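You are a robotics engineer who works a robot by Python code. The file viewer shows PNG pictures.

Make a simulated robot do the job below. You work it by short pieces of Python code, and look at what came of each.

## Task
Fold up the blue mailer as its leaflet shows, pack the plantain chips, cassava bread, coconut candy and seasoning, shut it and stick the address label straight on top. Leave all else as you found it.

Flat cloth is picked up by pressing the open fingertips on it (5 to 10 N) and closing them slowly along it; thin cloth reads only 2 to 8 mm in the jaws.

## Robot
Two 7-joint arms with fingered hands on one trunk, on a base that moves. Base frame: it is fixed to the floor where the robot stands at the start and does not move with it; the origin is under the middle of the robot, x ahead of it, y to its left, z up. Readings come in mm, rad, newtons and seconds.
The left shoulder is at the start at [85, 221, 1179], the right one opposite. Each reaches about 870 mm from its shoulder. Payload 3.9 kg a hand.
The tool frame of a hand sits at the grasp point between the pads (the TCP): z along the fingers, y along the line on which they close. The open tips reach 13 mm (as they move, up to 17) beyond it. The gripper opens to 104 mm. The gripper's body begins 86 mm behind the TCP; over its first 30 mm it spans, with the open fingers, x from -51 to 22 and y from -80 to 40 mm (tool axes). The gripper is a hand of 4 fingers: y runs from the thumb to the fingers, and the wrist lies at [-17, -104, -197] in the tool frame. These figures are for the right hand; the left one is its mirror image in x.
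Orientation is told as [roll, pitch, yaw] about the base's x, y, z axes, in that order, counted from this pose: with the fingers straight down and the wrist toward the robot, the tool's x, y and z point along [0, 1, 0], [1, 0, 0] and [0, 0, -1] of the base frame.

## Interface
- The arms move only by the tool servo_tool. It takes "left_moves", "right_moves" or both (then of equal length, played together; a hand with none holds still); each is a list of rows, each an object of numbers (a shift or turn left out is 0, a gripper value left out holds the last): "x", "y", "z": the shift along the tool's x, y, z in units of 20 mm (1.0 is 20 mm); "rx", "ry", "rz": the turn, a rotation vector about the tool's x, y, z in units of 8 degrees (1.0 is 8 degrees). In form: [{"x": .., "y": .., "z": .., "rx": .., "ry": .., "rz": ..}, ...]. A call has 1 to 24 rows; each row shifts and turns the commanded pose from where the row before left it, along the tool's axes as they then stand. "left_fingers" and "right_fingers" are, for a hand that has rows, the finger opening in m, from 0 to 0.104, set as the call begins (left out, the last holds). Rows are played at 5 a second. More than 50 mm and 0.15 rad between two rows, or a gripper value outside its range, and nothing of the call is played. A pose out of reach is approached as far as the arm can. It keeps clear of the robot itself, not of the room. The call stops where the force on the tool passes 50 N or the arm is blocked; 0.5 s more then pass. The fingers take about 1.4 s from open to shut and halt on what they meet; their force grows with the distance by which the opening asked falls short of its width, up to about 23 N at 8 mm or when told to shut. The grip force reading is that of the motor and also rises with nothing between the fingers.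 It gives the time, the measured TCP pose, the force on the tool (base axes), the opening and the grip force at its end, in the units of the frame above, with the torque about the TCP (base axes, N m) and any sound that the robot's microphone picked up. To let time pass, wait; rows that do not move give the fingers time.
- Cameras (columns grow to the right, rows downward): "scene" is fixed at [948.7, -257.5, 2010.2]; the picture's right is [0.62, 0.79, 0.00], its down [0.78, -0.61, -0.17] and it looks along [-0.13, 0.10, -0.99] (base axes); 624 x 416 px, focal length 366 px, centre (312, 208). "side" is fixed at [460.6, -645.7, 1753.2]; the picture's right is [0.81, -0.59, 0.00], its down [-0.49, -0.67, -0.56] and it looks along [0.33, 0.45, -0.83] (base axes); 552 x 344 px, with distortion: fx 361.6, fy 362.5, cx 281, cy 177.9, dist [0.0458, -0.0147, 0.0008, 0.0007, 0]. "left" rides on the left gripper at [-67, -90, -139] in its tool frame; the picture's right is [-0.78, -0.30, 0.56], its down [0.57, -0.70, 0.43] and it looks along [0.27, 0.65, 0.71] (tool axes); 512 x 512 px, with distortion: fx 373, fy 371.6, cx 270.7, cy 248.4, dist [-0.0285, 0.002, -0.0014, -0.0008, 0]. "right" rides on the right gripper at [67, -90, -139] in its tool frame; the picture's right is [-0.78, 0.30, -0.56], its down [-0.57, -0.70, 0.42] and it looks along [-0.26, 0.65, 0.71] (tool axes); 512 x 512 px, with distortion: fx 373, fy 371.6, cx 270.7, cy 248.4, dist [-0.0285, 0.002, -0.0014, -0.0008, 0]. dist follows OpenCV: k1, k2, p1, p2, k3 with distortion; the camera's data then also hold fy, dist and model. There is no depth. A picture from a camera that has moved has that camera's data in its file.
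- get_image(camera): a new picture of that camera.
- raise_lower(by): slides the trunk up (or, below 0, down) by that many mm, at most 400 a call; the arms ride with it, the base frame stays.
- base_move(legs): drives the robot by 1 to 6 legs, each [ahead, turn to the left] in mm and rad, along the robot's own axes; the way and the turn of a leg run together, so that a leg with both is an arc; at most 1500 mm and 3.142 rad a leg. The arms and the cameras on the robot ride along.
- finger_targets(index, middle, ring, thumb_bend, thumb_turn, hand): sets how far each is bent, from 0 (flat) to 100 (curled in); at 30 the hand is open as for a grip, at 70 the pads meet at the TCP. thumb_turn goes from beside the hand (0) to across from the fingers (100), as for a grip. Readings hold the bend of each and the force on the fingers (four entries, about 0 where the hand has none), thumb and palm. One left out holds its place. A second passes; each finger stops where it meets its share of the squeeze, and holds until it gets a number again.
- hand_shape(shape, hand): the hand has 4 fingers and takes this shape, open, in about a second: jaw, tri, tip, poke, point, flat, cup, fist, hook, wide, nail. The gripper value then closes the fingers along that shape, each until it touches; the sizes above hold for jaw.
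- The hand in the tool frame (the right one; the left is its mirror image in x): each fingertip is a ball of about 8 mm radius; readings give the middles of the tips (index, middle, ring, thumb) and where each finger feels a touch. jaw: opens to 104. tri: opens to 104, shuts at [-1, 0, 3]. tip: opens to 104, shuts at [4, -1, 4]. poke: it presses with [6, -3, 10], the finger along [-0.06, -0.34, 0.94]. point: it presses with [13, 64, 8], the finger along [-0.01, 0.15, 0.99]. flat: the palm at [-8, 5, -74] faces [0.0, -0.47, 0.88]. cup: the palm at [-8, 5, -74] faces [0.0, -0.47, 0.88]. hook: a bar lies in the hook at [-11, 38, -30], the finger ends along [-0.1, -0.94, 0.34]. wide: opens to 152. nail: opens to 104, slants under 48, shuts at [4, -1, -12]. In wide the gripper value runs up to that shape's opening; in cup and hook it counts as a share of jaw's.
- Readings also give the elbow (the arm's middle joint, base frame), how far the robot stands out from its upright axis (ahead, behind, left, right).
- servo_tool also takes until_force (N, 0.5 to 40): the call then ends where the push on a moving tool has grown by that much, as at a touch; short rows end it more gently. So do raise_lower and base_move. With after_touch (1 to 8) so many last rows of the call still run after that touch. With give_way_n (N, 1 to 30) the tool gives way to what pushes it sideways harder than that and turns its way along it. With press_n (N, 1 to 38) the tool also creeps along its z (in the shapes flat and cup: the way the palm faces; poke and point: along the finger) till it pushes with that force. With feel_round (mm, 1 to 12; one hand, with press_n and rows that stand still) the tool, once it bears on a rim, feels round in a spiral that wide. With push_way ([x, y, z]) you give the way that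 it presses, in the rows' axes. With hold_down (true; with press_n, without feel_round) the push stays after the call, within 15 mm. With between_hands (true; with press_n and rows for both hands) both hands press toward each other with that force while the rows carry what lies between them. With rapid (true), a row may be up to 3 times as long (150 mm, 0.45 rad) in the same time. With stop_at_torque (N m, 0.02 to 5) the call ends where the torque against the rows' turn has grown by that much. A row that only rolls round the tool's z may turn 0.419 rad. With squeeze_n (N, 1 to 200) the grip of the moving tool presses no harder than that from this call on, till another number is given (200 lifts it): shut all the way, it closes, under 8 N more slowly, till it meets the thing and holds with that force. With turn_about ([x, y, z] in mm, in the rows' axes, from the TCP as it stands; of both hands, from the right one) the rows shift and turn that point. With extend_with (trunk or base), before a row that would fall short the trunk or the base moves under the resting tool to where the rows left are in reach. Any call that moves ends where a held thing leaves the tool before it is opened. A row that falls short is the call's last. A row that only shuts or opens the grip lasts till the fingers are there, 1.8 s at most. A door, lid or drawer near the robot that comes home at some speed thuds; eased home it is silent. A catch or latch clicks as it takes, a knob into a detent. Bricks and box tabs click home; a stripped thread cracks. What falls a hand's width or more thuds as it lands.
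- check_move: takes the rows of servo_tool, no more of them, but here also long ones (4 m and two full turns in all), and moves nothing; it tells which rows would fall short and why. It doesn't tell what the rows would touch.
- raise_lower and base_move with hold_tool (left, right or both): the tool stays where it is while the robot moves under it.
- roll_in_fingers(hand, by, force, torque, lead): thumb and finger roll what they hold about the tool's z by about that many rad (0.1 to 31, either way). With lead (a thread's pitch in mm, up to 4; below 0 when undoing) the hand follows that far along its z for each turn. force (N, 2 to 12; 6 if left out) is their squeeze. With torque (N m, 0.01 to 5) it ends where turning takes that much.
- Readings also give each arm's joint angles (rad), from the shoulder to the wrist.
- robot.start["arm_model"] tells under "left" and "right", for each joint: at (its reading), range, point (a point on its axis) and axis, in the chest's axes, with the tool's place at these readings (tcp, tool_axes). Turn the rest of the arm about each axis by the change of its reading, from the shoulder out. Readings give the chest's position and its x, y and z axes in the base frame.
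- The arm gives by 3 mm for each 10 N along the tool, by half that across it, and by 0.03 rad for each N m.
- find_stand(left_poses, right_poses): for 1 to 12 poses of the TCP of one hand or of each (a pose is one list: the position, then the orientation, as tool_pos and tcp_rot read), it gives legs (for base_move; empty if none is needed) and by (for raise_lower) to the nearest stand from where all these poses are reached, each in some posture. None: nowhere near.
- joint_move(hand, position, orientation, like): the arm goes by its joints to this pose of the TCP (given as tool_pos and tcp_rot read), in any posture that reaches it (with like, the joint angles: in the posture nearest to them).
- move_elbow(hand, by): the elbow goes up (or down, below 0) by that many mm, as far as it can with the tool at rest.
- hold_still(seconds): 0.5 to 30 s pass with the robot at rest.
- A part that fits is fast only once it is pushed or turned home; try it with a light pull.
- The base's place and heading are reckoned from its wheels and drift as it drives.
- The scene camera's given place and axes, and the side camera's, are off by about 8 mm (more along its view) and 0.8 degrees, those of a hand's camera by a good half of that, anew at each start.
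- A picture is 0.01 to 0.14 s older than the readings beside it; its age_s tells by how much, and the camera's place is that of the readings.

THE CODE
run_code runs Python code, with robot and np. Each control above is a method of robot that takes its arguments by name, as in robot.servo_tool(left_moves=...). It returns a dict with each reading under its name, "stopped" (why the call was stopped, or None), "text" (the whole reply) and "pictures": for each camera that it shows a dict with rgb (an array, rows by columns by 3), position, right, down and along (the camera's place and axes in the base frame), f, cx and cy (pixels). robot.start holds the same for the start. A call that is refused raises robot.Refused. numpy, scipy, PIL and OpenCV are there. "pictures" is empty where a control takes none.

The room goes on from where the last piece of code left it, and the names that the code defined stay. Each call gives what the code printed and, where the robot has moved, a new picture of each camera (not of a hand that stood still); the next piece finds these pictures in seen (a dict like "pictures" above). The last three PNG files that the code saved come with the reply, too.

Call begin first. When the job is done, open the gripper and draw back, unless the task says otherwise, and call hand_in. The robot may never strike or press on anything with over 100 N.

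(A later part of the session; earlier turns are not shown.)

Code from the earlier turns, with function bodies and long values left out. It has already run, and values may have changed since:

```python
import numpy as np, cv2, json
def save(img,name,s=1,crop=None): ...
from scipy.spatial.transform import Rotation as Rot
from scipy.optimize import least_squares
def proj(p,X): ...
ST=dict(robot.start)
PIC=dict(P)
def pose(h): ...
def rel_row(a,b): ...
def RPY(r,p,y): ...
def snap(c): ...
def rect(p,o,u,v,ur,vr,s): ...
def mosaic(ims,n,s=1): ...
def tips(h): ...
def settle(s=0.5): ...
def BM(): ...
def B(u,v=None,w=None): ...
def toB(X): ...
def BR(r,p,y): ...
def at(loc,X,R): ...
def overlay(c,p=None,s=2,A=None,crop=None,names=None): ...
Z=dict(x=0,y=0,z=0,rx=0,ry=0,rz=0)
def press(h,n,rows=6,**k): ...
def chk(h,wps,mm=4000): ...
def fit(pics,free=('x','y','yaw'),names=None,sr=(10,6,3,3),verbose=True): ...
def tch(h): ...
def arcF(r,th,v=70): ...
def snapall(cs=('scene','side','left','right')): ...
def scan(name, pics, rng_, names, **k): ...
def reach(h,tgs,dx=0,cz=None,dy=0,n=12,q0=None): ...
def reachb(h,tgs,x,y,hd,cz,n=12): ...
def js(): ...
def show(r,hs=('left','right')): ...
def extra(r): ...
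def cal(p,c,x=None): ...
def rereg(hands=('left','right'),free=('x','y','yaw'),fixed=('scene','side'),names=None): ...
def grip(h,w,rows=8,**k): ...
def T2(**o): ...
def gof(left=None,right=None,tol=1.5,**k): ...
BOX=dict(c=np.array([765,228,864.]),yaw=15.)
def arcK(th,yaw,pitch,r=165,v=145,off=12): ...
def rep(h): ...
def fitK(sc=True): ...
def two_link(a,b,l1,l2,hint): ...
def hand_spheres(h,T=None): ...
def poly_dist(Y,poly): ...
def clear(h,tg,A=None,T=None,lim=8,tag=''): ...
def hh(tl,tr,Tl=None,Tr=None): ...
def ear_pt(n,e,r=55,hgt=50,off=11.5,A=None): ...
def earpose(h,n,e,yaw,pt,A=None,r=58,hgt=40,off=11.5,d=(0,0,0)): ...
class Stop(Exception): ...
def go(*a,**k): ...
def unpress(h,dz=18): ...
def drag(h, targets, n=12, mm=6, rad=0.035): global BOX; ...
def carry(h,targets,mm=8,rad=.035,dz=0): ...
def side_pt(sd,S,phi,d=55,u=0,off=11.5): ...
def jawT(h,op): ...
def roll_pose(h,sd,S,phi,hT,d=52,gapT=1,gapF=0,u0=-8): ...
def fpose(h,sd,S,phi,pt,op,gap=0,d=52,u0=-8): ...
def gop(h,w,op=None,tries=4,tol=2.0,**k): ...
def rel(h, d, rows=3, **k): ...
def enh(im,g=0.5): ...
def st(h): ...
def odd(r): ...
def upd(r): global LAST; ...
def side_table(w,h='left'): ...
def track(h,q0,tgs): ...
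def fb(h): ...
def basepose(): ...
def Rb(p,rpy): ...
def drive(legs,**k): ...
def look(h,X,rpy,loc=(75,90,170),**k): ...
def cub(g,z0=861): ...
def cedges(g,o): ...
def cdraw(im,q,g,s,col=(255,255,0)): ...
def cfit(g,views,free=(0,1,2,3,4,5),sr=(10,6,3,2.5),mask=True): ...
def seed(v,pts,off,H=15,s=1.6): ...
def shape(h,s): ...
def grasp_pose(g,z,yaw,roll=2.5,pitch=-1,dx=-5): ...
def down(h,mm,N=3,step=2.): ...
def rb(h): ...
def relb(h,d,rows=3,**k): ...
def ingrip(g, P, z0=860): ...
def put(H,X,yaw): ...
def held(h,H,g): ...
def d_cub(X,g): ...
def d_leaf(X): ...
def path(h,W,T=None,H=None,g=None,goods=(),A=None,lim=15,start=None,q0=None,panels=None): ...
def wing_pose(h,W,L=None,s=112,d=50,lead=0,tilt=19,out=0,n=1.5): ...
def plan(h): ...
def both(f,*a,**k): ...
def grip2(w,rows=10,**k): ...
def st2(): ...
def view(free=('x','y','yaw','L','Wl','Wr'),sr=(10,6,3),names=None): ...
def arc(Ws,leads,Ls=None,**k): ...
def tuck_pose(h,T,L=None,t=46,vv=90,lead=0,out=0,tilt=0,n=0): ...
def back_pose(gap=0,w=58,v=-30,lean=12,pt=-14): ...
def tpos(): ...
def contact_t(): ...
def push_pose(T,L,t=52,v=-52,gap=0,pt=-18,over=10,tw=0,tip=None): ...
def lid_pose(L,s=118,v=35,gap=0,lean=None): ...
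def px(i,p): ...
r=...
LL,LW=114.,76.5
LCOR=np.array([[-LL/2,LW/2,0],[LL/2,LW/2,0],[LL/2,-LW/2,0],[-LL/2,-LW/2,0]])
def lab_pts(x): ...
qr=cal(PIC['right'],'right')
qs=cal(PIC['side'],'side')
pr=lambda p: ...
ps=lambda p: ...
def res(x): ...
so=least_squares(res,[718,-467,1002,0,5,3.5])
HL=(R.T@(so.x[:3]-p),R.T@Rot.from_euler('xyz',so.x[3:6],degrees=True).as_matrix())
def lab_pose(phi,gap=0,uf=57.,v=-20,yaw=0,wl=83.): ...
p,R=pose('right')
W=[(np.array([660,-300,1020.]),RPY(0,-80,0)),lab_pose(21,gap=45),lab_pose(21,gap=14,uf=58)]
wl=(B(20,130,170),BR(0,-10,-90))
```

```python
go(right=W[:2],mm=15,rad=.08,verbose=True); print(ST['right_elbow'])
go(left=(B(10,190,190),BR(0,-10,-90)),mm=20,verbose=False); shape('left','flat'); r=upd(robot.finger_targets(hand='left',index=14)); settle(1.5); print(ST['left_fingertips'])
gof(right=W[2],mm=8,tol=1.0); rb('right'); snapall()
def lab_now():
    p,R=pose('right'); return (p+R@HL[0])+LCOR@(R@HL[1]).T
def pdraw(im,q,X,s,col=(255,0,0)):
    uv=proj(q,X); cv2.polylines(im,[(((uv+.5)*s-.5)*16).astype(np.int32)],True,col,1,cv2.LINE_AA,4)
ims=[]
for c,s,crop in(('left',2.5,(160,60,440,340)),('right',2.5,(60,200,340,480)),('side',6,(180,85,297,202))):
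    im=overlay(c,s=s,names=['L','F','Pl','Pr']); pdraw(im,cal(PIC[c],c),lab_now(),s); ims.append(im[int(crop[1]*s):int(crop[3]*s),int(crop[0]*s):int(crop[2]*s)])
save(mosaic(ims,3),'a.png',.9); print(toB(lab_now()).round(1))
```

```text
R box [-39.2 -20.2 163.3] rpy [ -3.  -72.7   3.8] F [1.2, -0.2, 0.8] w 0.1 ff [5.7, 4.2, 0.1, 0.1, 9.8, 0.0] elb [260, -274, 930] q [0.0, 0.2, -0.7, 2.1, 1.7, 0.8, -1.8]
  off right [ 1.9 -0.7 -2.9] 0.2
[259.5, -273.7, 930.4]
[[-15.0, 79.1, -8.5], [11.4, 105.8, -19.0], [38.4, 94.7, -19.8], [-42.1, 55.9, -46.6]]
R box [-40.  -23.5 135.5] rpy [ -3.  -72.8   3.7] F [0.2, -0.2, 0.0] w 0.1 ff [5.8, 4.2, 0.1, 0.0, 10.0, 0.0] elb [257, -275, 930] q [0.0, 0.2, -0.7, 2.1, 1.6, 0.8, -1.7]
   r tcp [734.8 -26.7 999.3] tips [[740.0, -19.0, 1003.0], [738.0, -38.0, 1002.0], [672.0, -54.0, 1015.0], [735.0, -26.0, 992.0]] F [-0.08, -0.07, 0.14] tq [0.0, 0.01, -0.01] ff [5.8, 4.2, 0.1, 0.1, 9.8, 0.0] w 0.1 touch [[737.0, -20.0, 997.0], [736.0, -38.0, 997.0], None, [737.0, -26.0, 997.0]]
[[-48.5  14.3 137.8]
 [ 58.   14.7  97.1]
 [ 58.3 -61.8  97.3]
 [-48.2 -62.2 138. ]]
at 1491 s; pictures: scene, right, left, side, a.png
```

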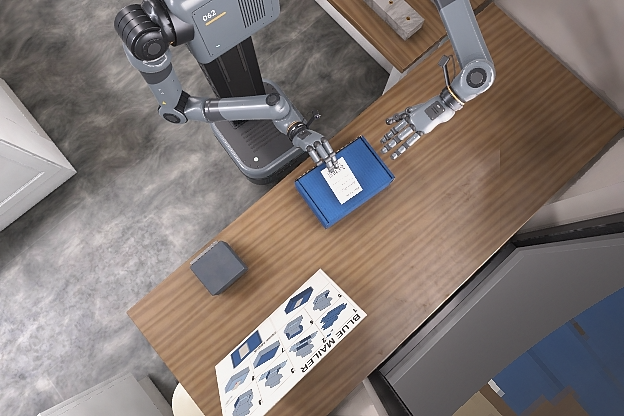

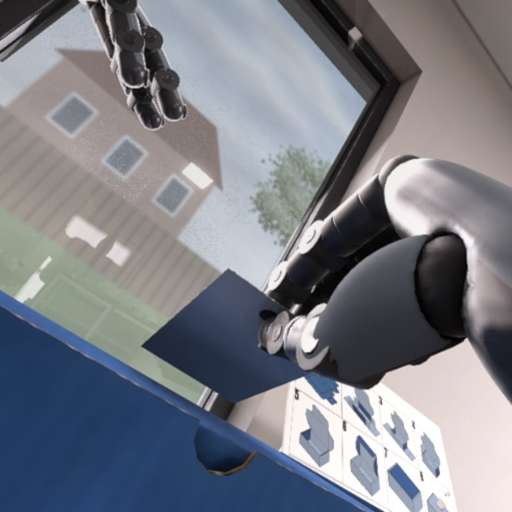

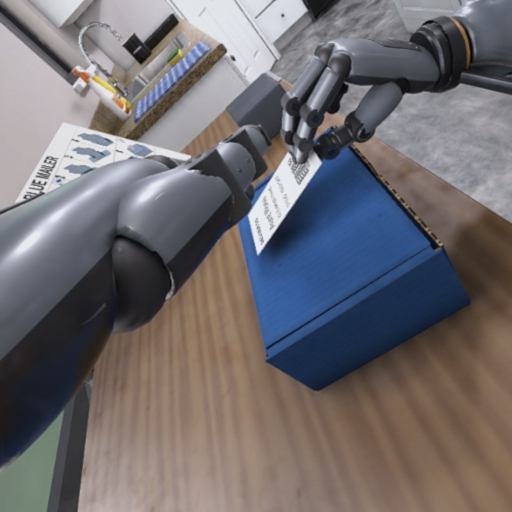

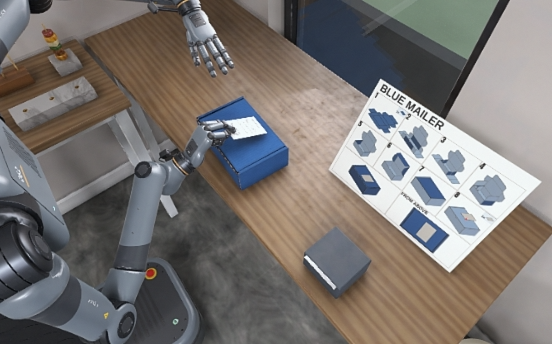

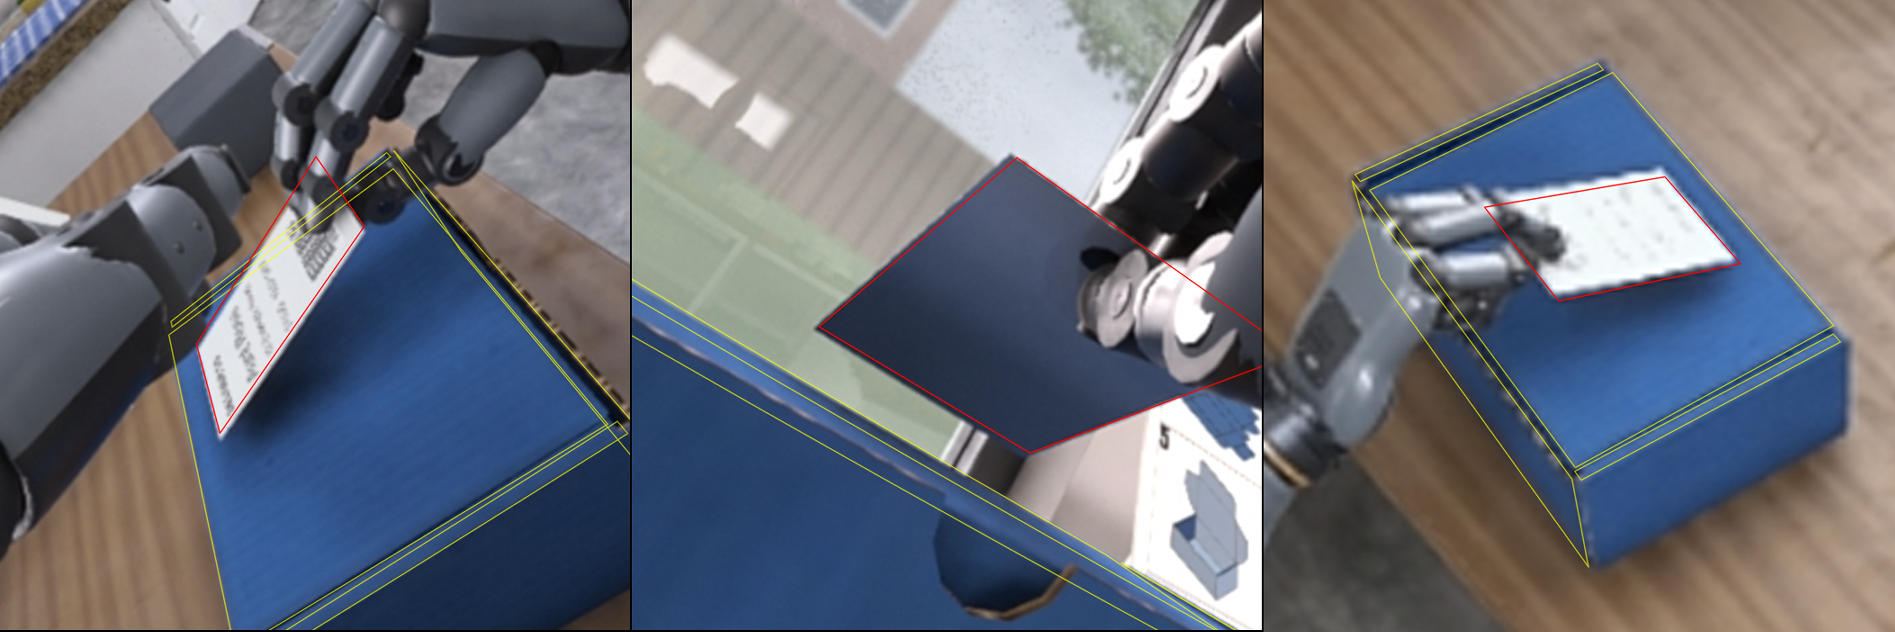

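```python
def lfit(x0,views,free=(0,1,2,3,4,5),sr=(5,3,2),tmin=0.0,prior=.05):
    x=np.array(x0,float); free=list(free)
    for s in sr:
        data=[]; V=lab_pts(x)
        for c,p in views:
            q=cal(p,c); f=cv2.GaussianBlur(p['rgb'].astype(np.float32),(0,0),.6)[...,0]; ss=s if c in('left','right') else max(1.5,s/2)
            for a,b in((0,1),(1,2),(3,2),(0,3)):
                if (a,b)==(0,3) and tmin>0: continue
                T=np.linspace(.06 if (a,b) in((1,2),(0,3)) else max(tmin,.05),.94,16); X=V[a]+(V[b]-V[a])*T[:,None]
                uv=proj(q,X); tn=proj(q,X+(V[b]-V[a])*.01)-uv; tn/=np.linalg.norm(tn,axis=1)[:,None]; nr=np.c_[-tn[:,1],tn[:,0]]
                nr*=np.sign(((proj(q,V.mean(0)[None])-uv)*nr).sum(1))[:,None]   # inward
                t=np.arange(-ss-1,ss+1.01,.25); Gd=(uv[:,None]+t[None,:,None]*nr[:,None]).astype(np.float32); pf=cv2.remap(f,Gd[...,0],Gd[...,1],cv2.INTER_LINEAR)
                gr=pf[:,4:]-pf[:,:-4]; tt=t[2:-2]; j=gr.argmax(1); good=(gr.max(1)>22)&(j>0)&(j<len(tt)-1)
                if good.any(): data.append((q,a,b,T[good],(uv+tt[j][:,None]*nr)[good],nr[good],c))
        xa=x[free].copy()
        def res(y):
            x[free]=y; V=lab_pts(x); return np.concatenate([((proj(q,V[a]+(V[b]-V[a])*T[:,None])-u)*n).sum(1) for q,a,b,T,u,n,c in data]+[(y-xa)*prior])
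        so=least_squares(res,xa,loss='cauchy',f_scale=.7); x[free]=so.x
    print('label centre(box)',toB(x[:3]).round(1),'roll/pitch',x[3:5].round(1),'yaw rel',round(x[5]-BOX['yaw'],2),'n',len(so.fun),'med',np.median(np.abs(so.fun)).round(2)); return x
def lab_x():
    p,R=pose('right'); return np.r_[p+R@HL[0],Rot.from_matrix(R@HL[1]).as_euler('xyz',degrees=True)]
c0,y0=BOX['c'].copy(),BOX['yaw']; print('kin',toB(lab_x()[:3]).round(1),lab_x()[3:].round(1),y0)
for cams in(['scene'],['side'],['left'],['scene','side','left']):
    BOX['c'],BOX['yaw']=c0.copy(),y0; fit(cams,free=('x','y','yaw'),sr=(5,3,3),names=['F','K','Sl','Sr','Pl','Pr','L'])
    x=lfit(lab_x(),[(c,PIC[c]) for c in cams],free=(0,1,5) if len(cams)==1 else (0,1,2,3,4,5),tmin=.3)
print(toB(lab_pts(x)).round(1))
```

```text
kin [  4.9 -23.8 117.6] [-0.1 20.9 -2.7] -2.875904736149071
fit {'x': 780.0, 'y': -6.1, 'yaw': -1.3} n [('scene', 241)] med 0.58
label centre(box) [  1.  -17.3 117.6] roll/pitch [-0.1 20.9] yaw rel -2.12 n 51 med 0.23
fit {'x': 775.6, 'y': -6.4, 'yaw': -2.6} n [('side', 229)] med 0.43
label centre(box) [  5.7 -17.9 117.6] roll/pitch [-0.1 20.9] yaw rel -1.46 n 51 med 0.19
fit {'x': 775.9, 'y': -5.8, 'yaw': -3.1} n [('left', 187)] med 0.52
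label centre(box) [  5.6 -18.4 117.6] roll/pitch [-0.1 20.9] yaw rel 0.15 n 51 med 0.23
fit {'x': 776.0, 'y': -5.8, 'yaw': -2.9} n [('scene', 209), ('side', 232), ('left', 188)] med 0.49
label centre(box) [  5.6 -18.  117.8] roll/pitch [ 0.1 21.3] yaw rel -0.15 n 150 med 0.21
[[-47.4  20.4 138.5]
 [ 58.8  20.2  97.1]
 [ 58.5 -56.3  97. ]
 [-47.7 -56.1 138.4]]
at 1491 s; pictures: none, as the robot has not moved
```

```python
def far_px():
    snap('right'); im=PIC['right']['rgb']; q=cal(PIC['right'],'right'); X=lab_now(); T=np.linspace(.15,.5,8); P=X[1]+(X[2]-X[1])*T[:,None]; return im
p,R=pose('right'); c=x[:3]; Qz=Rot.from_euler('z',.5,degrees=True).as_matrix()
w=(c+Qz@(p-c)+BM()@[-.7,-1.8,-8],Qz@R)
gof(right=w,mm=3,tol=.8); snapall(); x=lfit(x+np.r_[BM()@[-.7,-1.8,-8],0,0,.5],[(c_,PIC[c_]) for c_ in('scene','side','left')],tmin=.3); print(toB(lab_pts(x)).round(1))
ims=[PIC['right']['rgb'][250:420,120:320]]
for dz in (4,3):
    gof(right=(pose('right')[0]+[0,0,-dz],w[1]),mm=1.5,tol=.8,verbose=False,until_force=2); rb('right'); snapall()
    x=lfit(x+[0,0,-dz,0,0,0],[(c_,PIC[c_]) for c_ in('scene','side','left')],tmin=.3); print(toB(lab_pts(x)).round(1)); ims.append(PIC['right']['rgb'][250:420,120:320])
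save(mosaic(ims,3),'a.png',3); save(PIC['left'],'b.png',4,(200,100,400,320))
```

```text
R box [-41.4 -24.2 126.1] rpy [ -3.  -72.8   4.3] F [0.4, -0.5, 0.4] w 0.1 ff [5.8, 4.2, 0.0, 0.1, 9.9, 0.1] elb [256, -279, 931] q [0.0, 0.2, -0.7, 2.0, 1.6, 0.8, -1.7]
label centre(box) [  4.6 -20.6 110.5] roll/pitch [ 0.1 21.5] yaw rel 0.37 n 150 med 0.22
[[-48.7  17.3 131.4]
 [ 57.4  18.   89.6]
 [ 57.8 -58.5  89.5]
 [-48.2 -59.2 131.3]]
   r tcp [733.4 -28.4 984.1] tips [[738.0, -22.0, 988.0], [737.0, -39.0, 987.0], [671.0, -56.0, 1000.0], [734.0, -29.0, 976.0]] F [-0.25, -0.18, -0.14] tq [0.03, 0.01, -0.02] ff [5.3, 4.3, 0.0, 0.1, 9.7, 0.0] w 0.1 touch [[736.0, -21.0, 982.0], [735.0, -40.0, 982.0], None, [735.0, -28.0, 981.0]]
label centre(box) [  4.7 -22.2 104.6] roll/pitch [ 0.2 20.8] yaw rel -0.92 n 150 med 0.2
[[-47.9  16.9 125. ]
 [ 58.7  15.2  84.6]
 [ 57.4 -61.3  84.3]
 [-49.2 -59.6 124.7]]
   r tcp [733.4 -27.4 982. ] tips [[738.0, -20.0, 986.0], [737.0, -38.0, 985.0], [671.0, -55.0, 997.0], [734.0, -28.0, 974.0]] F [-0.03, -0.35, 0.05] tq [-0.03, -0.05, -0.04] ff [5.6, 3.8, 0.0, 0.2, 9.3, 0.0] w 0.1 touch [[738.0, -21.0, 980.0], [735.0, -38.0, 980.0], None, [735.0, -28.0, 979.0]]
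label centre(box) [  5.4 -21.9 102.2] roll/pitch [-0.4 18.5] yaw rel -0.74 n 150 med 0.23
[[-48.3  17.  119.9]
 [ 59.8  15.6  83.8]
 [ 59.  -60.9  84.4]
 [-49.1 -59.5 120.5]]
at 1499 s; pictures: scene, right, side, a.png, b.png
```

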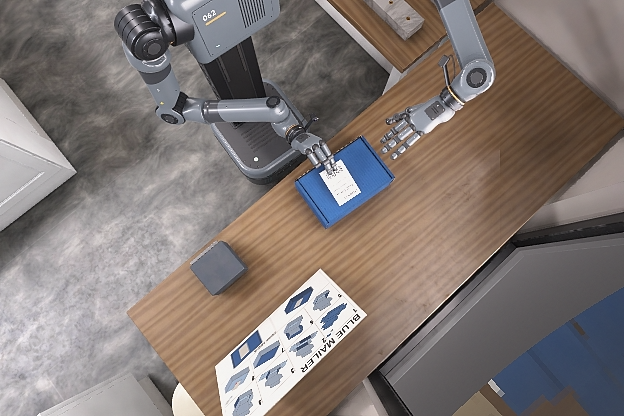

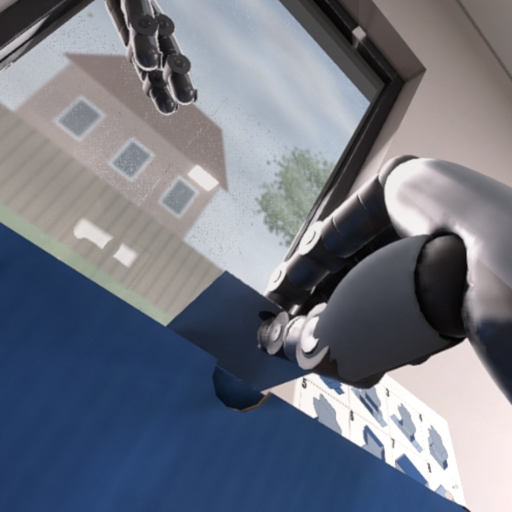

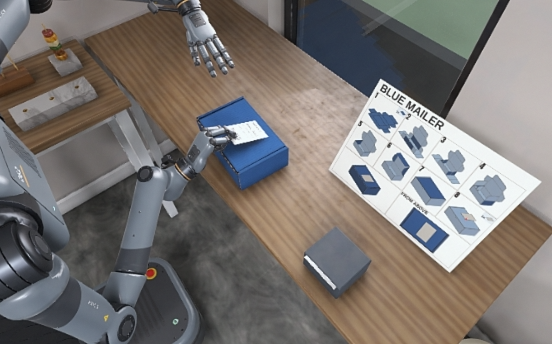

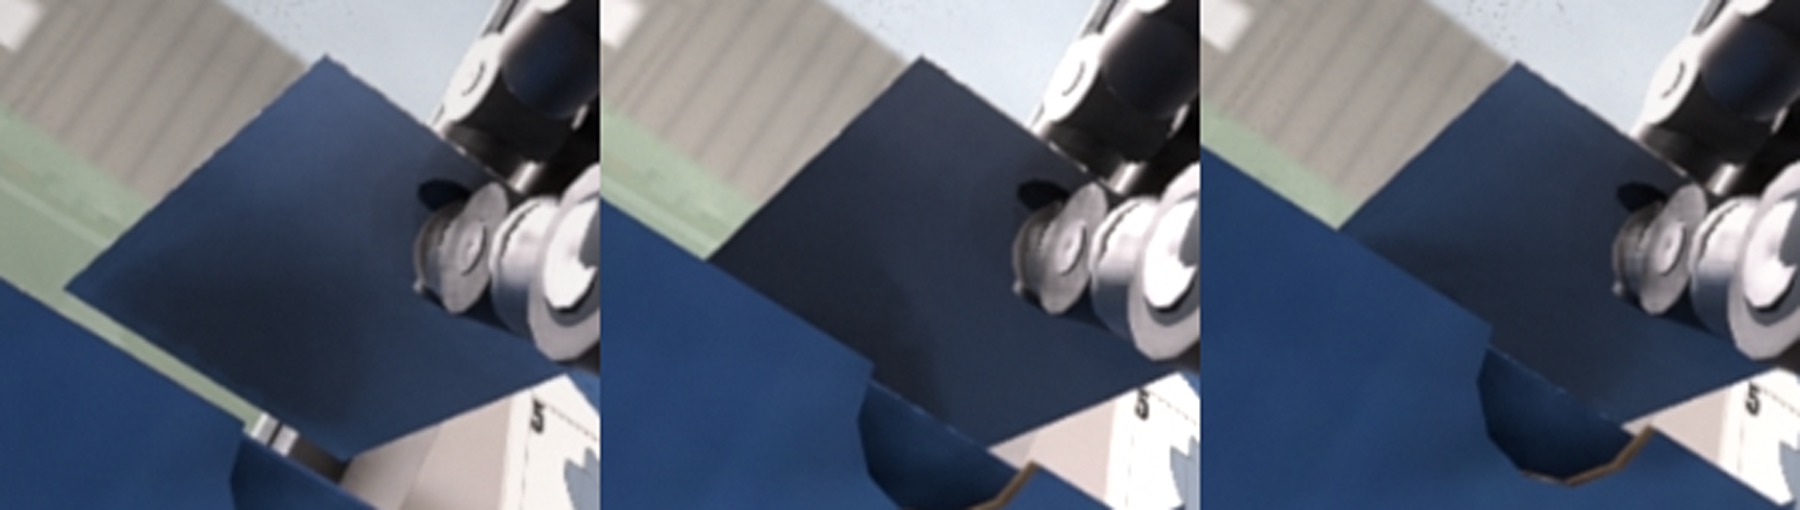

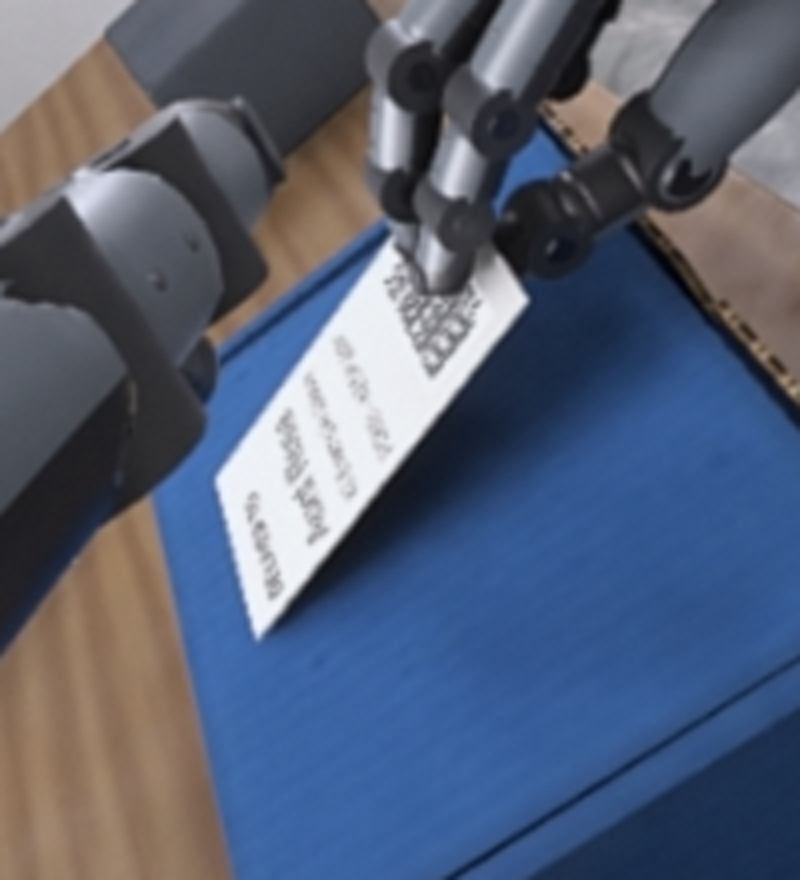

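```python
ITL=np.array(ST['left_fingertips'][0],float); print(ST['left_fingertips'])
def dab_pose(u,v,w,roll=10,pt=-14,yaw=-90):
    R=Rot.from_euler('y',roll,degrees=True).as_matrix()@RPY(0,pt,yaw); return at(ITL,B(u,v,w+8),BM()@R)
def lab_clear(h,w):
    N,C,Rr=hand_spheres(h); X=w[0]+C@w[1].T; Rl=Rot.from_euler('xyz',x[3:6],degrees=True).as_matrix(); d=poly_dist((X-x[:3])@Rl,LCOR[:,:2])-Rr
    return sorted((round(float(d[N==n].min())),str(n)) for n in set(N))[:4]
for roll,yaw in((0,-90),(10,-90),(15,-90),(10,-105),(10,-75)):
    w=dab_pose(52,-16,87,roll=roll,yaw=yaw); print(roll,yaw,lab_clear('left',w),hh(w,pose('right'))); clear('left',w,lim=25)
W=[dab_pose(52,30,150,roll=12),dab_pose(52,-16,112,roll=12),dab_pose(52,-16,95,roll=12)]
path('left',W,lim=25); chk('left',W)
```

```text
[[-15.0, 79.1, -8.5], [11.4, 105.8, -19.0], [39.2, 95.5, -22.1], [-40.8, 56.2, -46.6]]
0 -90 [(-1, 'idxT'), (9, 'idx2'), (21, 'thT'), (23, 'th2')] (53, 'thT', 'idxT')
 L:idxT=1 L:idx2=11 L:midT=17 K:midT=19 L:mid2=23 K:idxT=24 K:mid2=25
10 -90 [(-1, 'idxT'), (9, 'idx2'), (22, 'midT'), (26, 'thT')] (58, 'thT', 'idxT')
 L:idxT=1 L:idx2=11 L:midT=12 K:midT=14 L:mid2=18 K:mid2=19 K:ringT=21 L:ringT=21 K:idxT=24
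15 -90 [(-1, 'idxT'), (9, 'idx2'), (21, 'midT'), (26, 'mid2')] (61, 'thT', 'idxT')
 L:idxT=1 L:midT=10 K:midT=11 L:idx2=11 L:mid2=15 K:mid2=17 K:ringT=19 L:ringT=19 K:ring2=22
10 -105 [(-1, 'idxT'), (9, 'idx2'), (19, 'midT'), (25, 'mid2')] (68, 'thT', 'idxT')
 L:idxT=1 L:idx2=11 L:midT=14 K:midT=17 K:ringT=18 L:ringT=18 L:mid2=19 K:mid2=21 K:ring2=23
10 -75 [(-1, 'idxT'), (9, 'idx2'), (25, 'midT'), (25, 'th2')] (49, 'thT', 'idxT')
 L:idxT=1 L:idx2=11 L:midT=12 K:midT=13 L:mid2=18 K:mid2=19 K:ringT=22 L:ringT=22 K:idxT=24
  -> [842.  96. 992.] m0.00 elb [ 549.  245. 1182.] 
  -> [840.  50. 954.] m-1.00 elb [ 547.  223. 1165.] 
  -> [840.  50. 937.] m-1.00 elb [ 532.  212. 1118.] L:idxT=9 K:midT=20
left hand would fall short: row 2, 3 (row 2: joint 3 at its end (1 is at the shoulder); short by 31.0 mm and 0.0 rad; the last pose is in reach with the trunk moved by -50.0 mm; with extend_with the robot looks for a place from which the rows are in reach)
left fingertips at the last pose, as now bent (base frame): [[826.0, -25.0, 968.0], [853.0, -49.0, 978.0], [881.0, -40.0, 973.0], [808.0, 9.0, 1004.0]]
at 1499 s; pictures: scene, side
```

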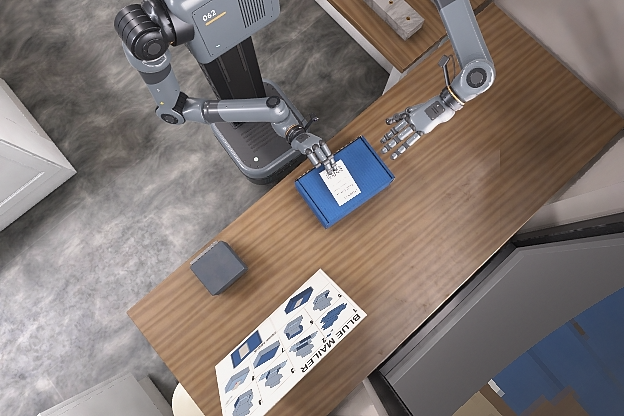

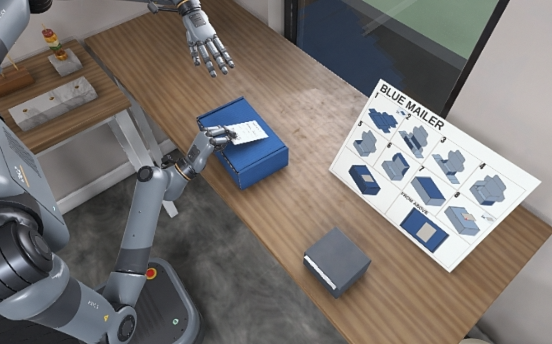

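```python
kw=dict(roll=0,yaw=-72)
W=[dab_pose(52,30,150,**kw),dab_pose(52,-16,112,**kw),dab_pose(52,-16,95,**kw)]
w=dab_pose(52,-16,84,**kw); print(lab_clear('left',w),hh(w,pose('right')))
path('left',W+[w],lim=20)
cur=pose('left'); rows=[]
for t_ in W+[w]: rows.append(rel_row(cur,t_)); cur=t_
txt=robot.check_move(left_moves=rows)['text']; print(txt[:200])
if 'every row is in reach' in txt and hh(w,pose('right'))[0]>30:
    gof(left=W,mm=12,tol=1.2); rep('left'); snapall(); save(PIC['side'],'a.png',6,(180,70,297,190))
```

```text
[(-4, 'idxT'), (5, 'idx2'), (14, 'th2'), (15, 'thT')] (41, 'thT', 'idxT')
  -> [825.  98. 995.] m0.63 elb [ 500.  380. 1265.] 
  -> [822.  52. 957.] m0.67 elb [ 516.  358. 1244.] 
  -> [822.  52. 940.] m0.69 elb [ 517.  356. 1233.] L:idxT=9
  -> [822.  52. 929.] m0.70 elb [ 518.  354. 1226.] L:idxT=-1 K:midT=15
every row is in reach
left fingertips at the last pose, as now bent (base frame): [[826.0, -25.0, 957.0], [857.0, -40.0, 973.0], [881.0, -23.0, 974.0], [792.0, 0.0, 988.0]]
L box [42.7 59.5 76.9] rpy [  0.2 -14.4 -72.1] F [-1.3, 0.3, -0.6] w 37.5 ff [0.0, 0.0, 0.0, 0.1, 0.0, 0.0] elb [516, 356, 1233] q [1.4, 0.9, -1.9, 1.2, -0.1, 0.6, 1.5]
   l tips [[51.0, -16.0, 104.0], [83.0, -30.0, 121.0], [17.0, 7.0, 136.0]] F [-0.38, 0.05, -0.39] ff [0.0, 0.0, 0.0, 0.0, 0.0, 0.0] touch [] elb [516.0, 356.0, 1233.0]
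at 1504 s; pictures: scene, left, side, a.png
```

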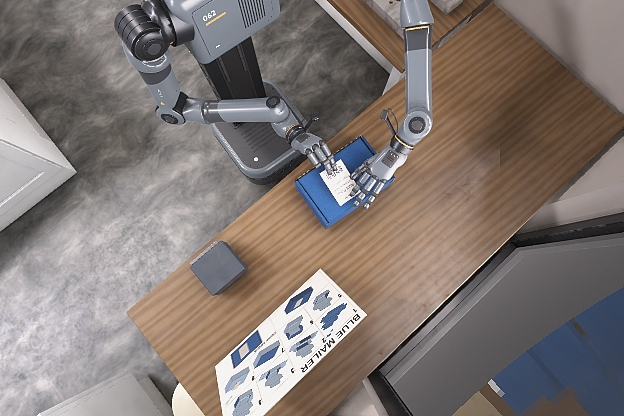

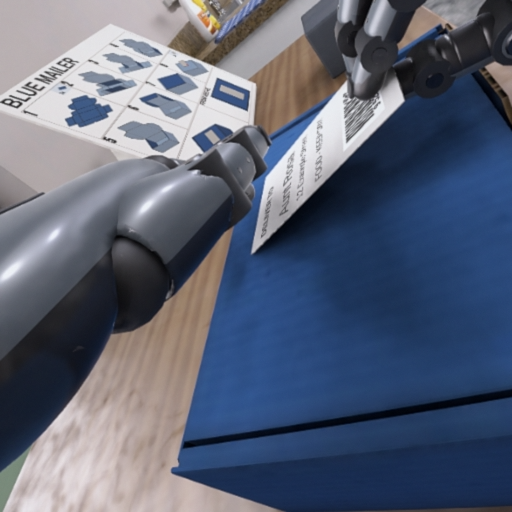

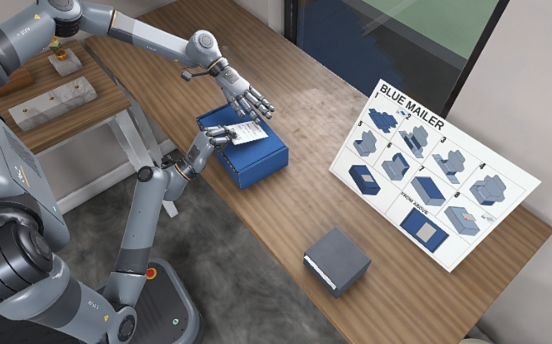

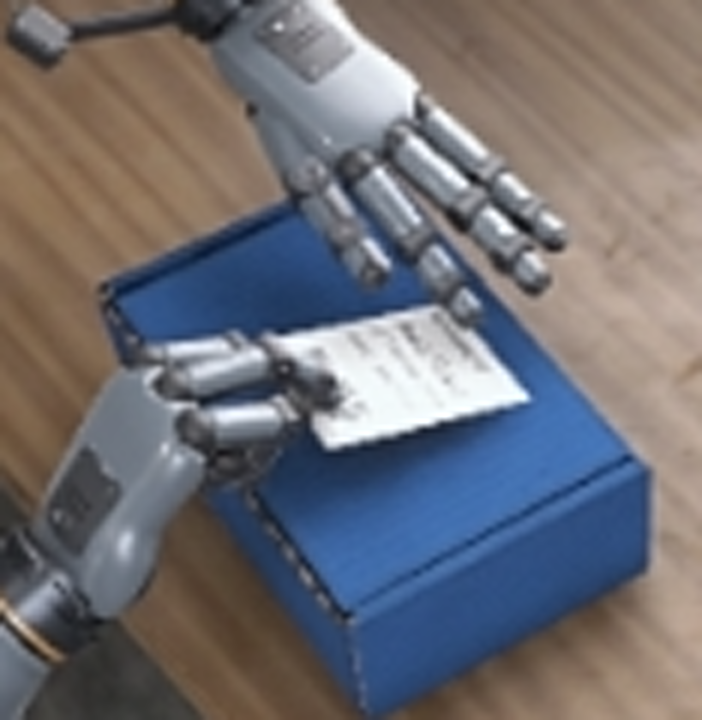

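```python
def lf(): settle(); return ST['left_finger forces'][0]
for i in range(7):
    relb('left',(0,0,-2.2),rows=2); f=lf(); print(toB(tips('left'))[0].round(1),f,ST['left_mean force'],'| right',ST['right_mean force'])
    if f>.25: break
for i in range(4):
    if f>1.3: break
    upd(robot.servo_tool(left_moves=[{**Z,'y':-.035,'z':.045}]*2)); f=lf(); print(toB(tips('left'))[0].round(1),f,ST['left_mean force'],'| right',ST['right_mean force'],tch('left'))
snapall(); x=lfit(x,[(c_,PIC[c_]) for c_ in('scene','side','left')],tmin=.3); print(toB(lab_pts(x)).round(1)); clear('right',pose('right'),lim=20)
```

```text
[ 51.4 -16.1 101.3] 0.0 [-0.09, 0.21, 0.11] | right [0.25, -0.03, -0.41]
[ 50.7 -15.2  98.9] 0.0 [0.07, -0.15, -0.22] | right [0.48, -0.07, 0.33]
[ 50.6 -15.   97.3] 0.0 [-0.13, -0.12, 0.36] | right [-0.23, -0.1, -0.15]
[ 50.2 -14.6  94.1] 0.1 [0.13, 0.14, -0.03] | right [-0.04, 0.15, -0.04]
[ 51.  -14.4  92. ] 0.0 [-0.47, 0.04, -0.18] | right [-0.18, 0.31, -0.06]
[ 51.2 -15.8  91.3] 0.5 [0.15, 0.06, 0.43] | right [0.28, -0.12, -0.12]
[ 51.8 -15.6  91.1] 2.3 [0.45, -0.8, 2.94] | right [0.15, 0.21, 0.31] [array([ 50.8, -15.5,  85.7]), None, None, None]
label centre(box) [  4.9 -20.5 100.5] roll/pitch [-0.6 18.5] yaw rel 0.55 n 125 med 0.23
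[[-49.6  17.2 118.2]
 [ 58.4  18.2  82. ]
 [ 59.4 -58.2  82.7]
 [-48.6 -59.3 119. ]]
 F:th1=6 F:th2=6 L:th2=10 T:th2=11 L:th1=12 T:th1=13 L:thT=18
at 1513 s; pictures: scene, left, side
```

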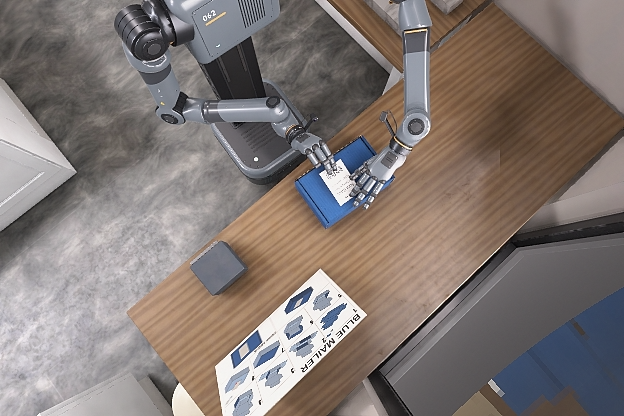

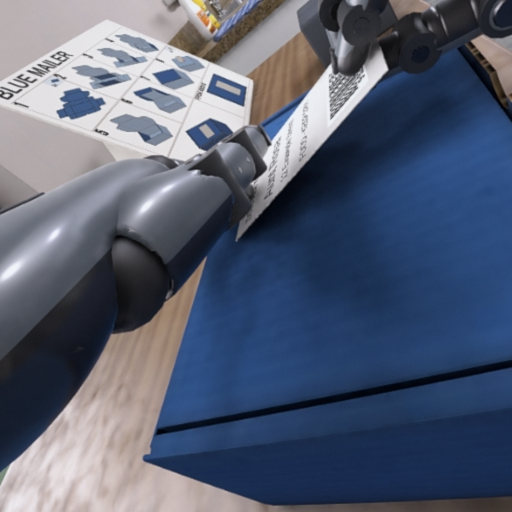

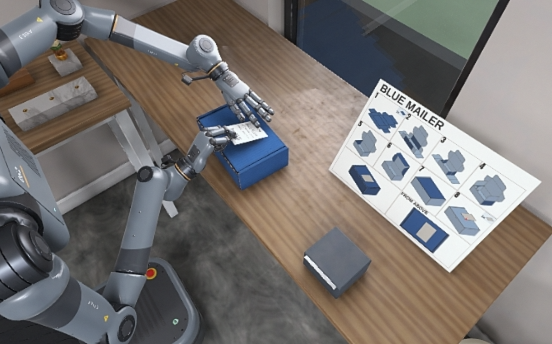

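```python
Rl_=pose('left')[1]; pw=[float(a) for a in Rl_.T@[0,0,-1]]
press('left',2.5,rows=4,push_way=pw); rep('left')
r=upd(robot.servo_tool(right_moves=[{**Z,'y':.03}]*5,right_fingers=0.009)); extra(r); print(r.get('stopped')); rb('right'); rep('left')
snapall(('left','side')); a=PIC['left']['rgb']
r=upd(robot.servo_tool(right_moves=[{**Z,'z':-.15}]*10)); extra(r); print(r.get('stopped')); rb('right'); rep('left')
snapall(); save(mosaic([a[0:300,180:480],PIC['left']['rgb'][0:300,180:480]],2),'a.png',2.5)
```

```text
L box [41.7 61.2 60.3] rpy [  0.1 -14.4 -72.1] F [0.9, -0.4, 2.2] w 37.0 ff [2.3, 0.0, 0.1, 0.1, 0.0, 0.1] elb [517, 355, 1222] q [1.4, 0.9, -1.9, 1.2, -0.1, 0.6, 1.4]
   l tips [[52.0, -15.0, 90.0], [84.0, -28.0, 106.0], [18.0, 9.0, 120.0]] F [0.5, -0.42, 3.31] ff [3.8, 0.1, 0.1, 0.0, 0.0, 0.0] touch [[52.0, -14.0, 85.0], None, None, None] elb [517.0, 355.0, 1222.0]
None
   r tcp [732.7 -28.  984.2] tips [[741.0, -20.0, 995.0], [739.0, -40.0, 995.0], [678.0, -57.0, 995.0], [731.0, -28.0, 969.0]] F [0.14, 0.18, -0.2] tq [0.01, 0.0, 0.02] ff [0.1, 0.0, 0.0, 0.1, 0.1, 0.0] w 10.0 touch []
   l tips [[51.0, -18.0, 92.0], [82.0, -28.0, 102.0], [15.0, 8.0, 117.0]] F [-0.27, 0.07, 0.41] ff [0.7, 0.0, 0.0, 0.0, 0.1, 0.0] touch [[48.0, -18.0, 85.0], None, None, None] elb [514.0, 354.0, 1222.0]
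None
   r tcp [704.9 -27.6 992. ] tips [[713.0, -20.0, 1003.0], [711.0, -39.0, 1003.0], [650.0, -56.0, 1002.0], [704.0, -27.0, 979.0]] F [-0.65, 0.14, -0.26] tq [0.0, 0.0, -0.04] ff [0.1, 0.1, 0.0, 0.0, 0.1, 0.0] w 9.6 touch []
   l tips [[52.0, -19.0, 87.0], [83.0, -28.0, 98.0], [16.0, 8.0, 112.0]] F [-0.69, 0.52, 1.47] ff [1.6, 0.0, 0.0, 0.0, 0.0, 0.0] touch [[53.0, -20.0, 81.0], None, None, None] elb [521.0, 352.0, 1216.0]
at 1522 s; pictures: scene, right, left, side, a.png
```

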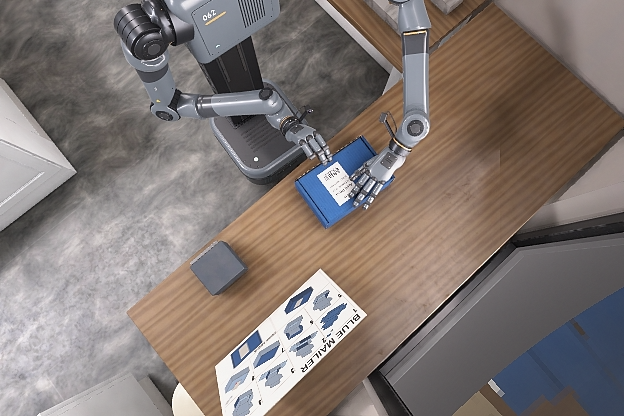

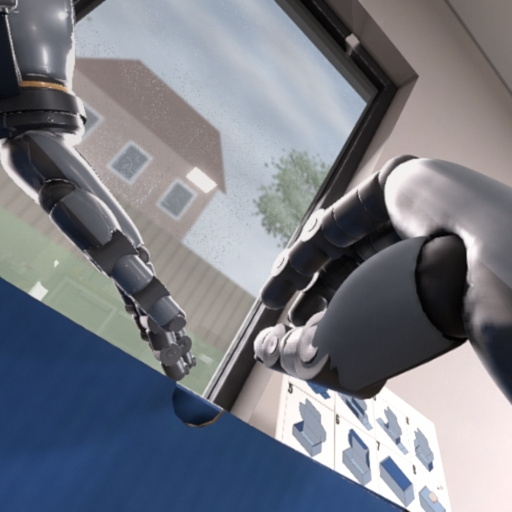

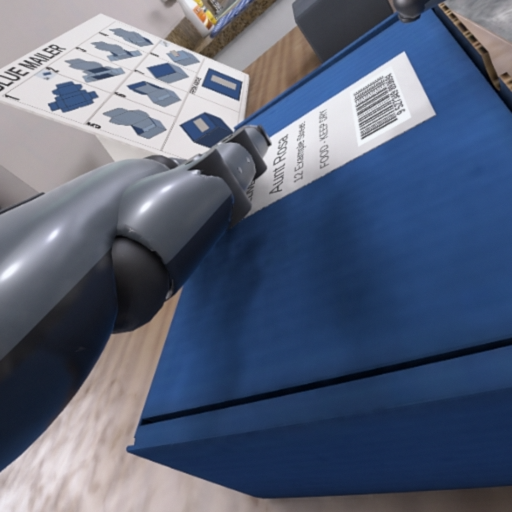

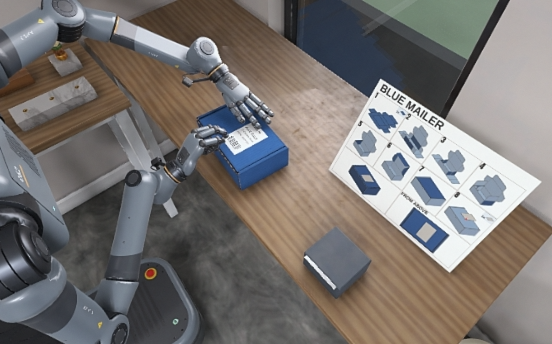

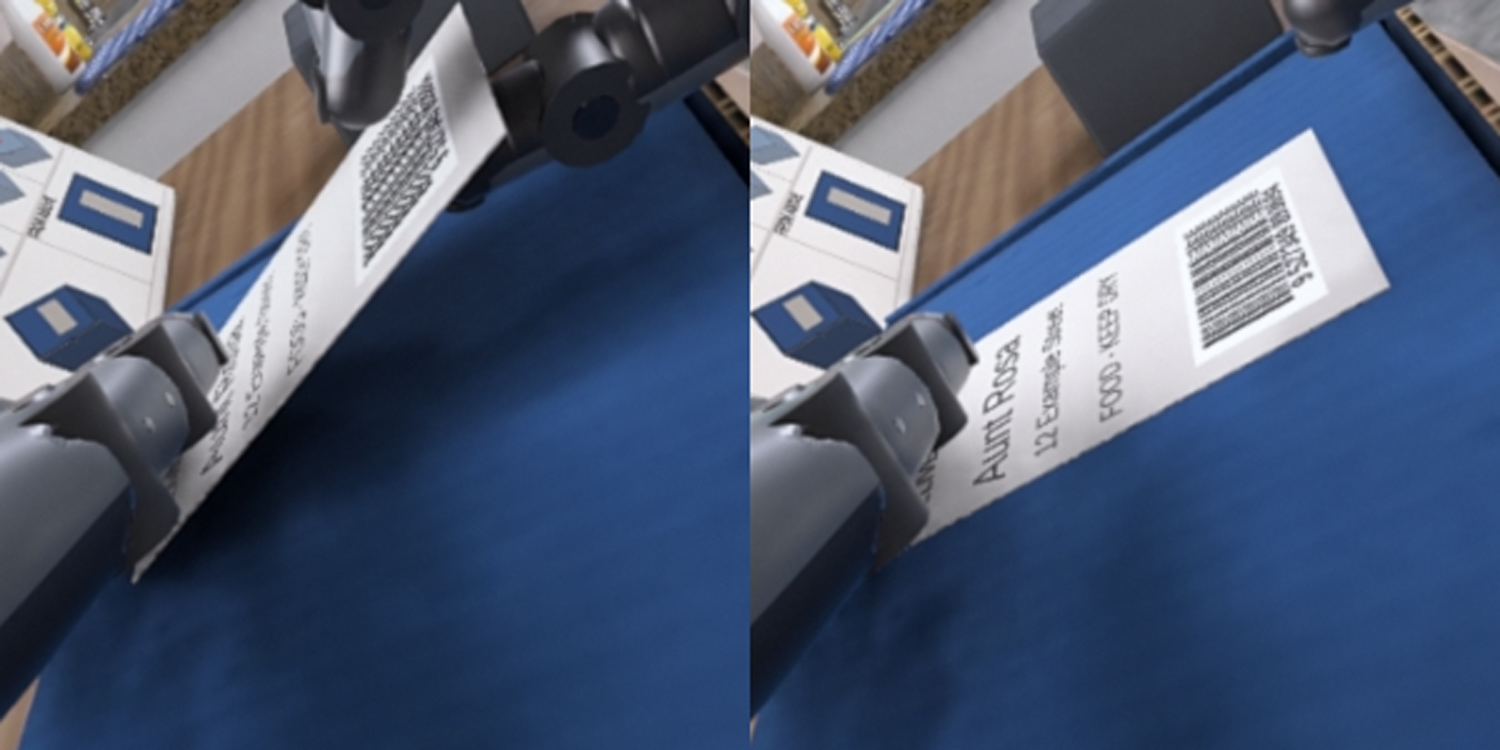

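```python
p,R=pose('right'); w=(p+[-50,-150,50],RPY(0,-45,25)); path('right',[w],lim=25)
go(right=[(p+[-20,0,12],R),w],mm=15,rad=.08,verbose=False)
gop('left',(pose('left')[0]+[0,0,20],pose('left')[1]),mm=5)
gof(left=(B(20,120,170),BR(0,0,-80)),mm=15,verbose=False); settle(); snapall()
fit(['left','right','side','scene'],free=('x','y','yaw','L'),sr=(5,3,3),names=['F','K','Sl','Sr','Pl','Pr','L'])
x=lfit(np.r_[B(2,-21,81),0,-1.5,BOX['yaw']],[(c_,PIC[c_]) for c_ in('scene','side','left','right')],sr=(8,5,3,2)); print(toB(lab_pts(x)).round(1))
def top(c,s=3): 
    return rect(cal(PIC[c],c),B(0,0,81),BM()@[0,-1,0],BM()@[1,0,0],(-145,145),(-100,100),s)
save(mosaic([top('scene'),top('left'),top('side'),top('right')],2),'a.png')
```

```text
-> [ 655. -178. 1042.] m-1.00 elb [ 245. -518. 1232.] F:th2=22
L box [42.1 62.5 52.8] rpy [  0.2 -14.4 -72.2] F [-0.5, 0.0, 1.8] w 36.9 ff [1.8, 0.0, 0.0, 0.0, 0.0, 0.1] elb [517, 356, 1220] q [1.4, 0.9, -1.9, 1.2, -0.1, 0.6, 1.4]
R box [-102.  -130.2  165.6] rpy [ -3.  -53.7  22.8] F [0.2, 0.4, 0.1] w 9.6 ff [0.0, 0.1, 0.0, 0.0, 0.0, 0.1] elb [225, -470, 1049] q [-0.1, 1.0, -0.3, 2.5, 2.9, 0.6, -2.0]
  + right hand out of reach, approached as far as the arm can : row 10 (row 10: joint 4, 5 at its end (1 is at the shoulder); short by 6.0 mm and 0.017 rad)
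Traceback (most recent call last):
  File "code186", line 2, in <module>
    go(right=[(p+[-20,0,12],R),w],mm=15,rad=.08,verbose=False)
    ~~^^^^^^^^^^^^^^^^^^^^^^^^^^^^^^^^^^^^^^^^^^^^^^^^^^^^^^^^
  File "code63", line 9, in go
    raise Stop(str(r.get('stopped'))[:100])
Stop: None
at 1525 s; pictures: scene, right, side
```

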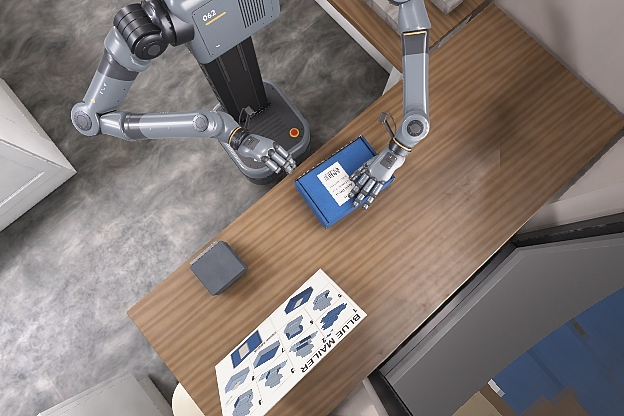

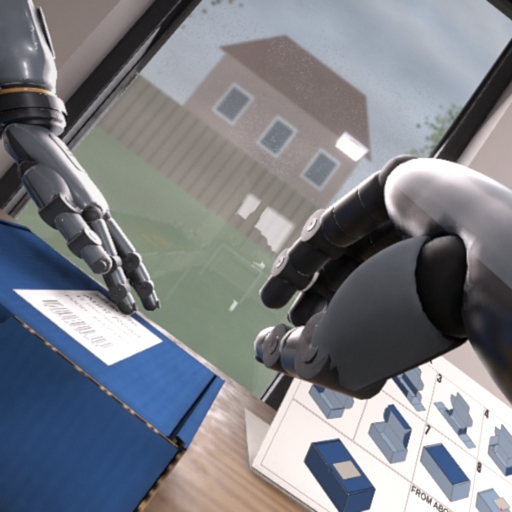

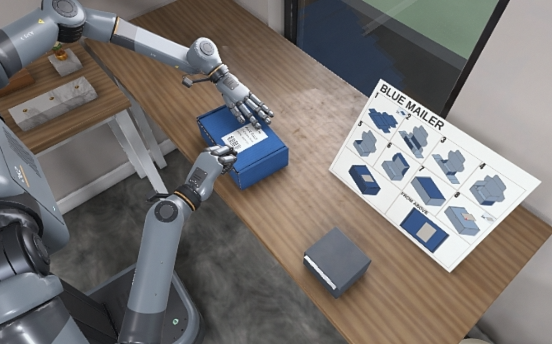

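```python
gop('left',(pose('left')[0]+[0,0,20],pose('left')[1]),mm=5)
gof(left=(B(20,130,170),BR(0,0,-80)),mm=15,verbose=False); settle(); snapall()
fit(['left','side','scene'],free=('x','y','yaw','L'),sr=(5,3,3),names=['F','K','Sl','Sr','Pl','Pr','L'])
x=lfit(np.r_[B(2,-21,81),0,-1.5,BOX['yaw']],[(c_,PIC[c_]) for c_ in('scene','side','left')],sr=(8,5,3,2)); print(toB(lab_pts(x)).round(1))
def top(c,s=3): 
    return rect(cal(PIC[c],c),B(0,0,81),BM()@[0,-1,0],BM()@[1,0,0],(-145,145),(-100,100),s)
save(mosaic([top('scene'),top('left'),top('side'),top('right')],2),'a.png')
```

```text
fit {'x': 774.5, 'y': -5.5, 'yaw': -3.0, 'L': 90.3} n [('left', 204), ('side', 234), ('scene', 180)] med 0.52
label centre(box) [  0.7 -23.3  82.9] roll/pitch [ 0.  -0.5] yaw rel 0.94 n 190 med 0.24
[[-56.9  14.   82.4]
 [ 57.1  15.8  83.4]
 [ 58.3 -60.6  83.3]
 [-55.7 -62.5  82.3]]
at 1533 s; pictures: scene, left, side, a.png
```

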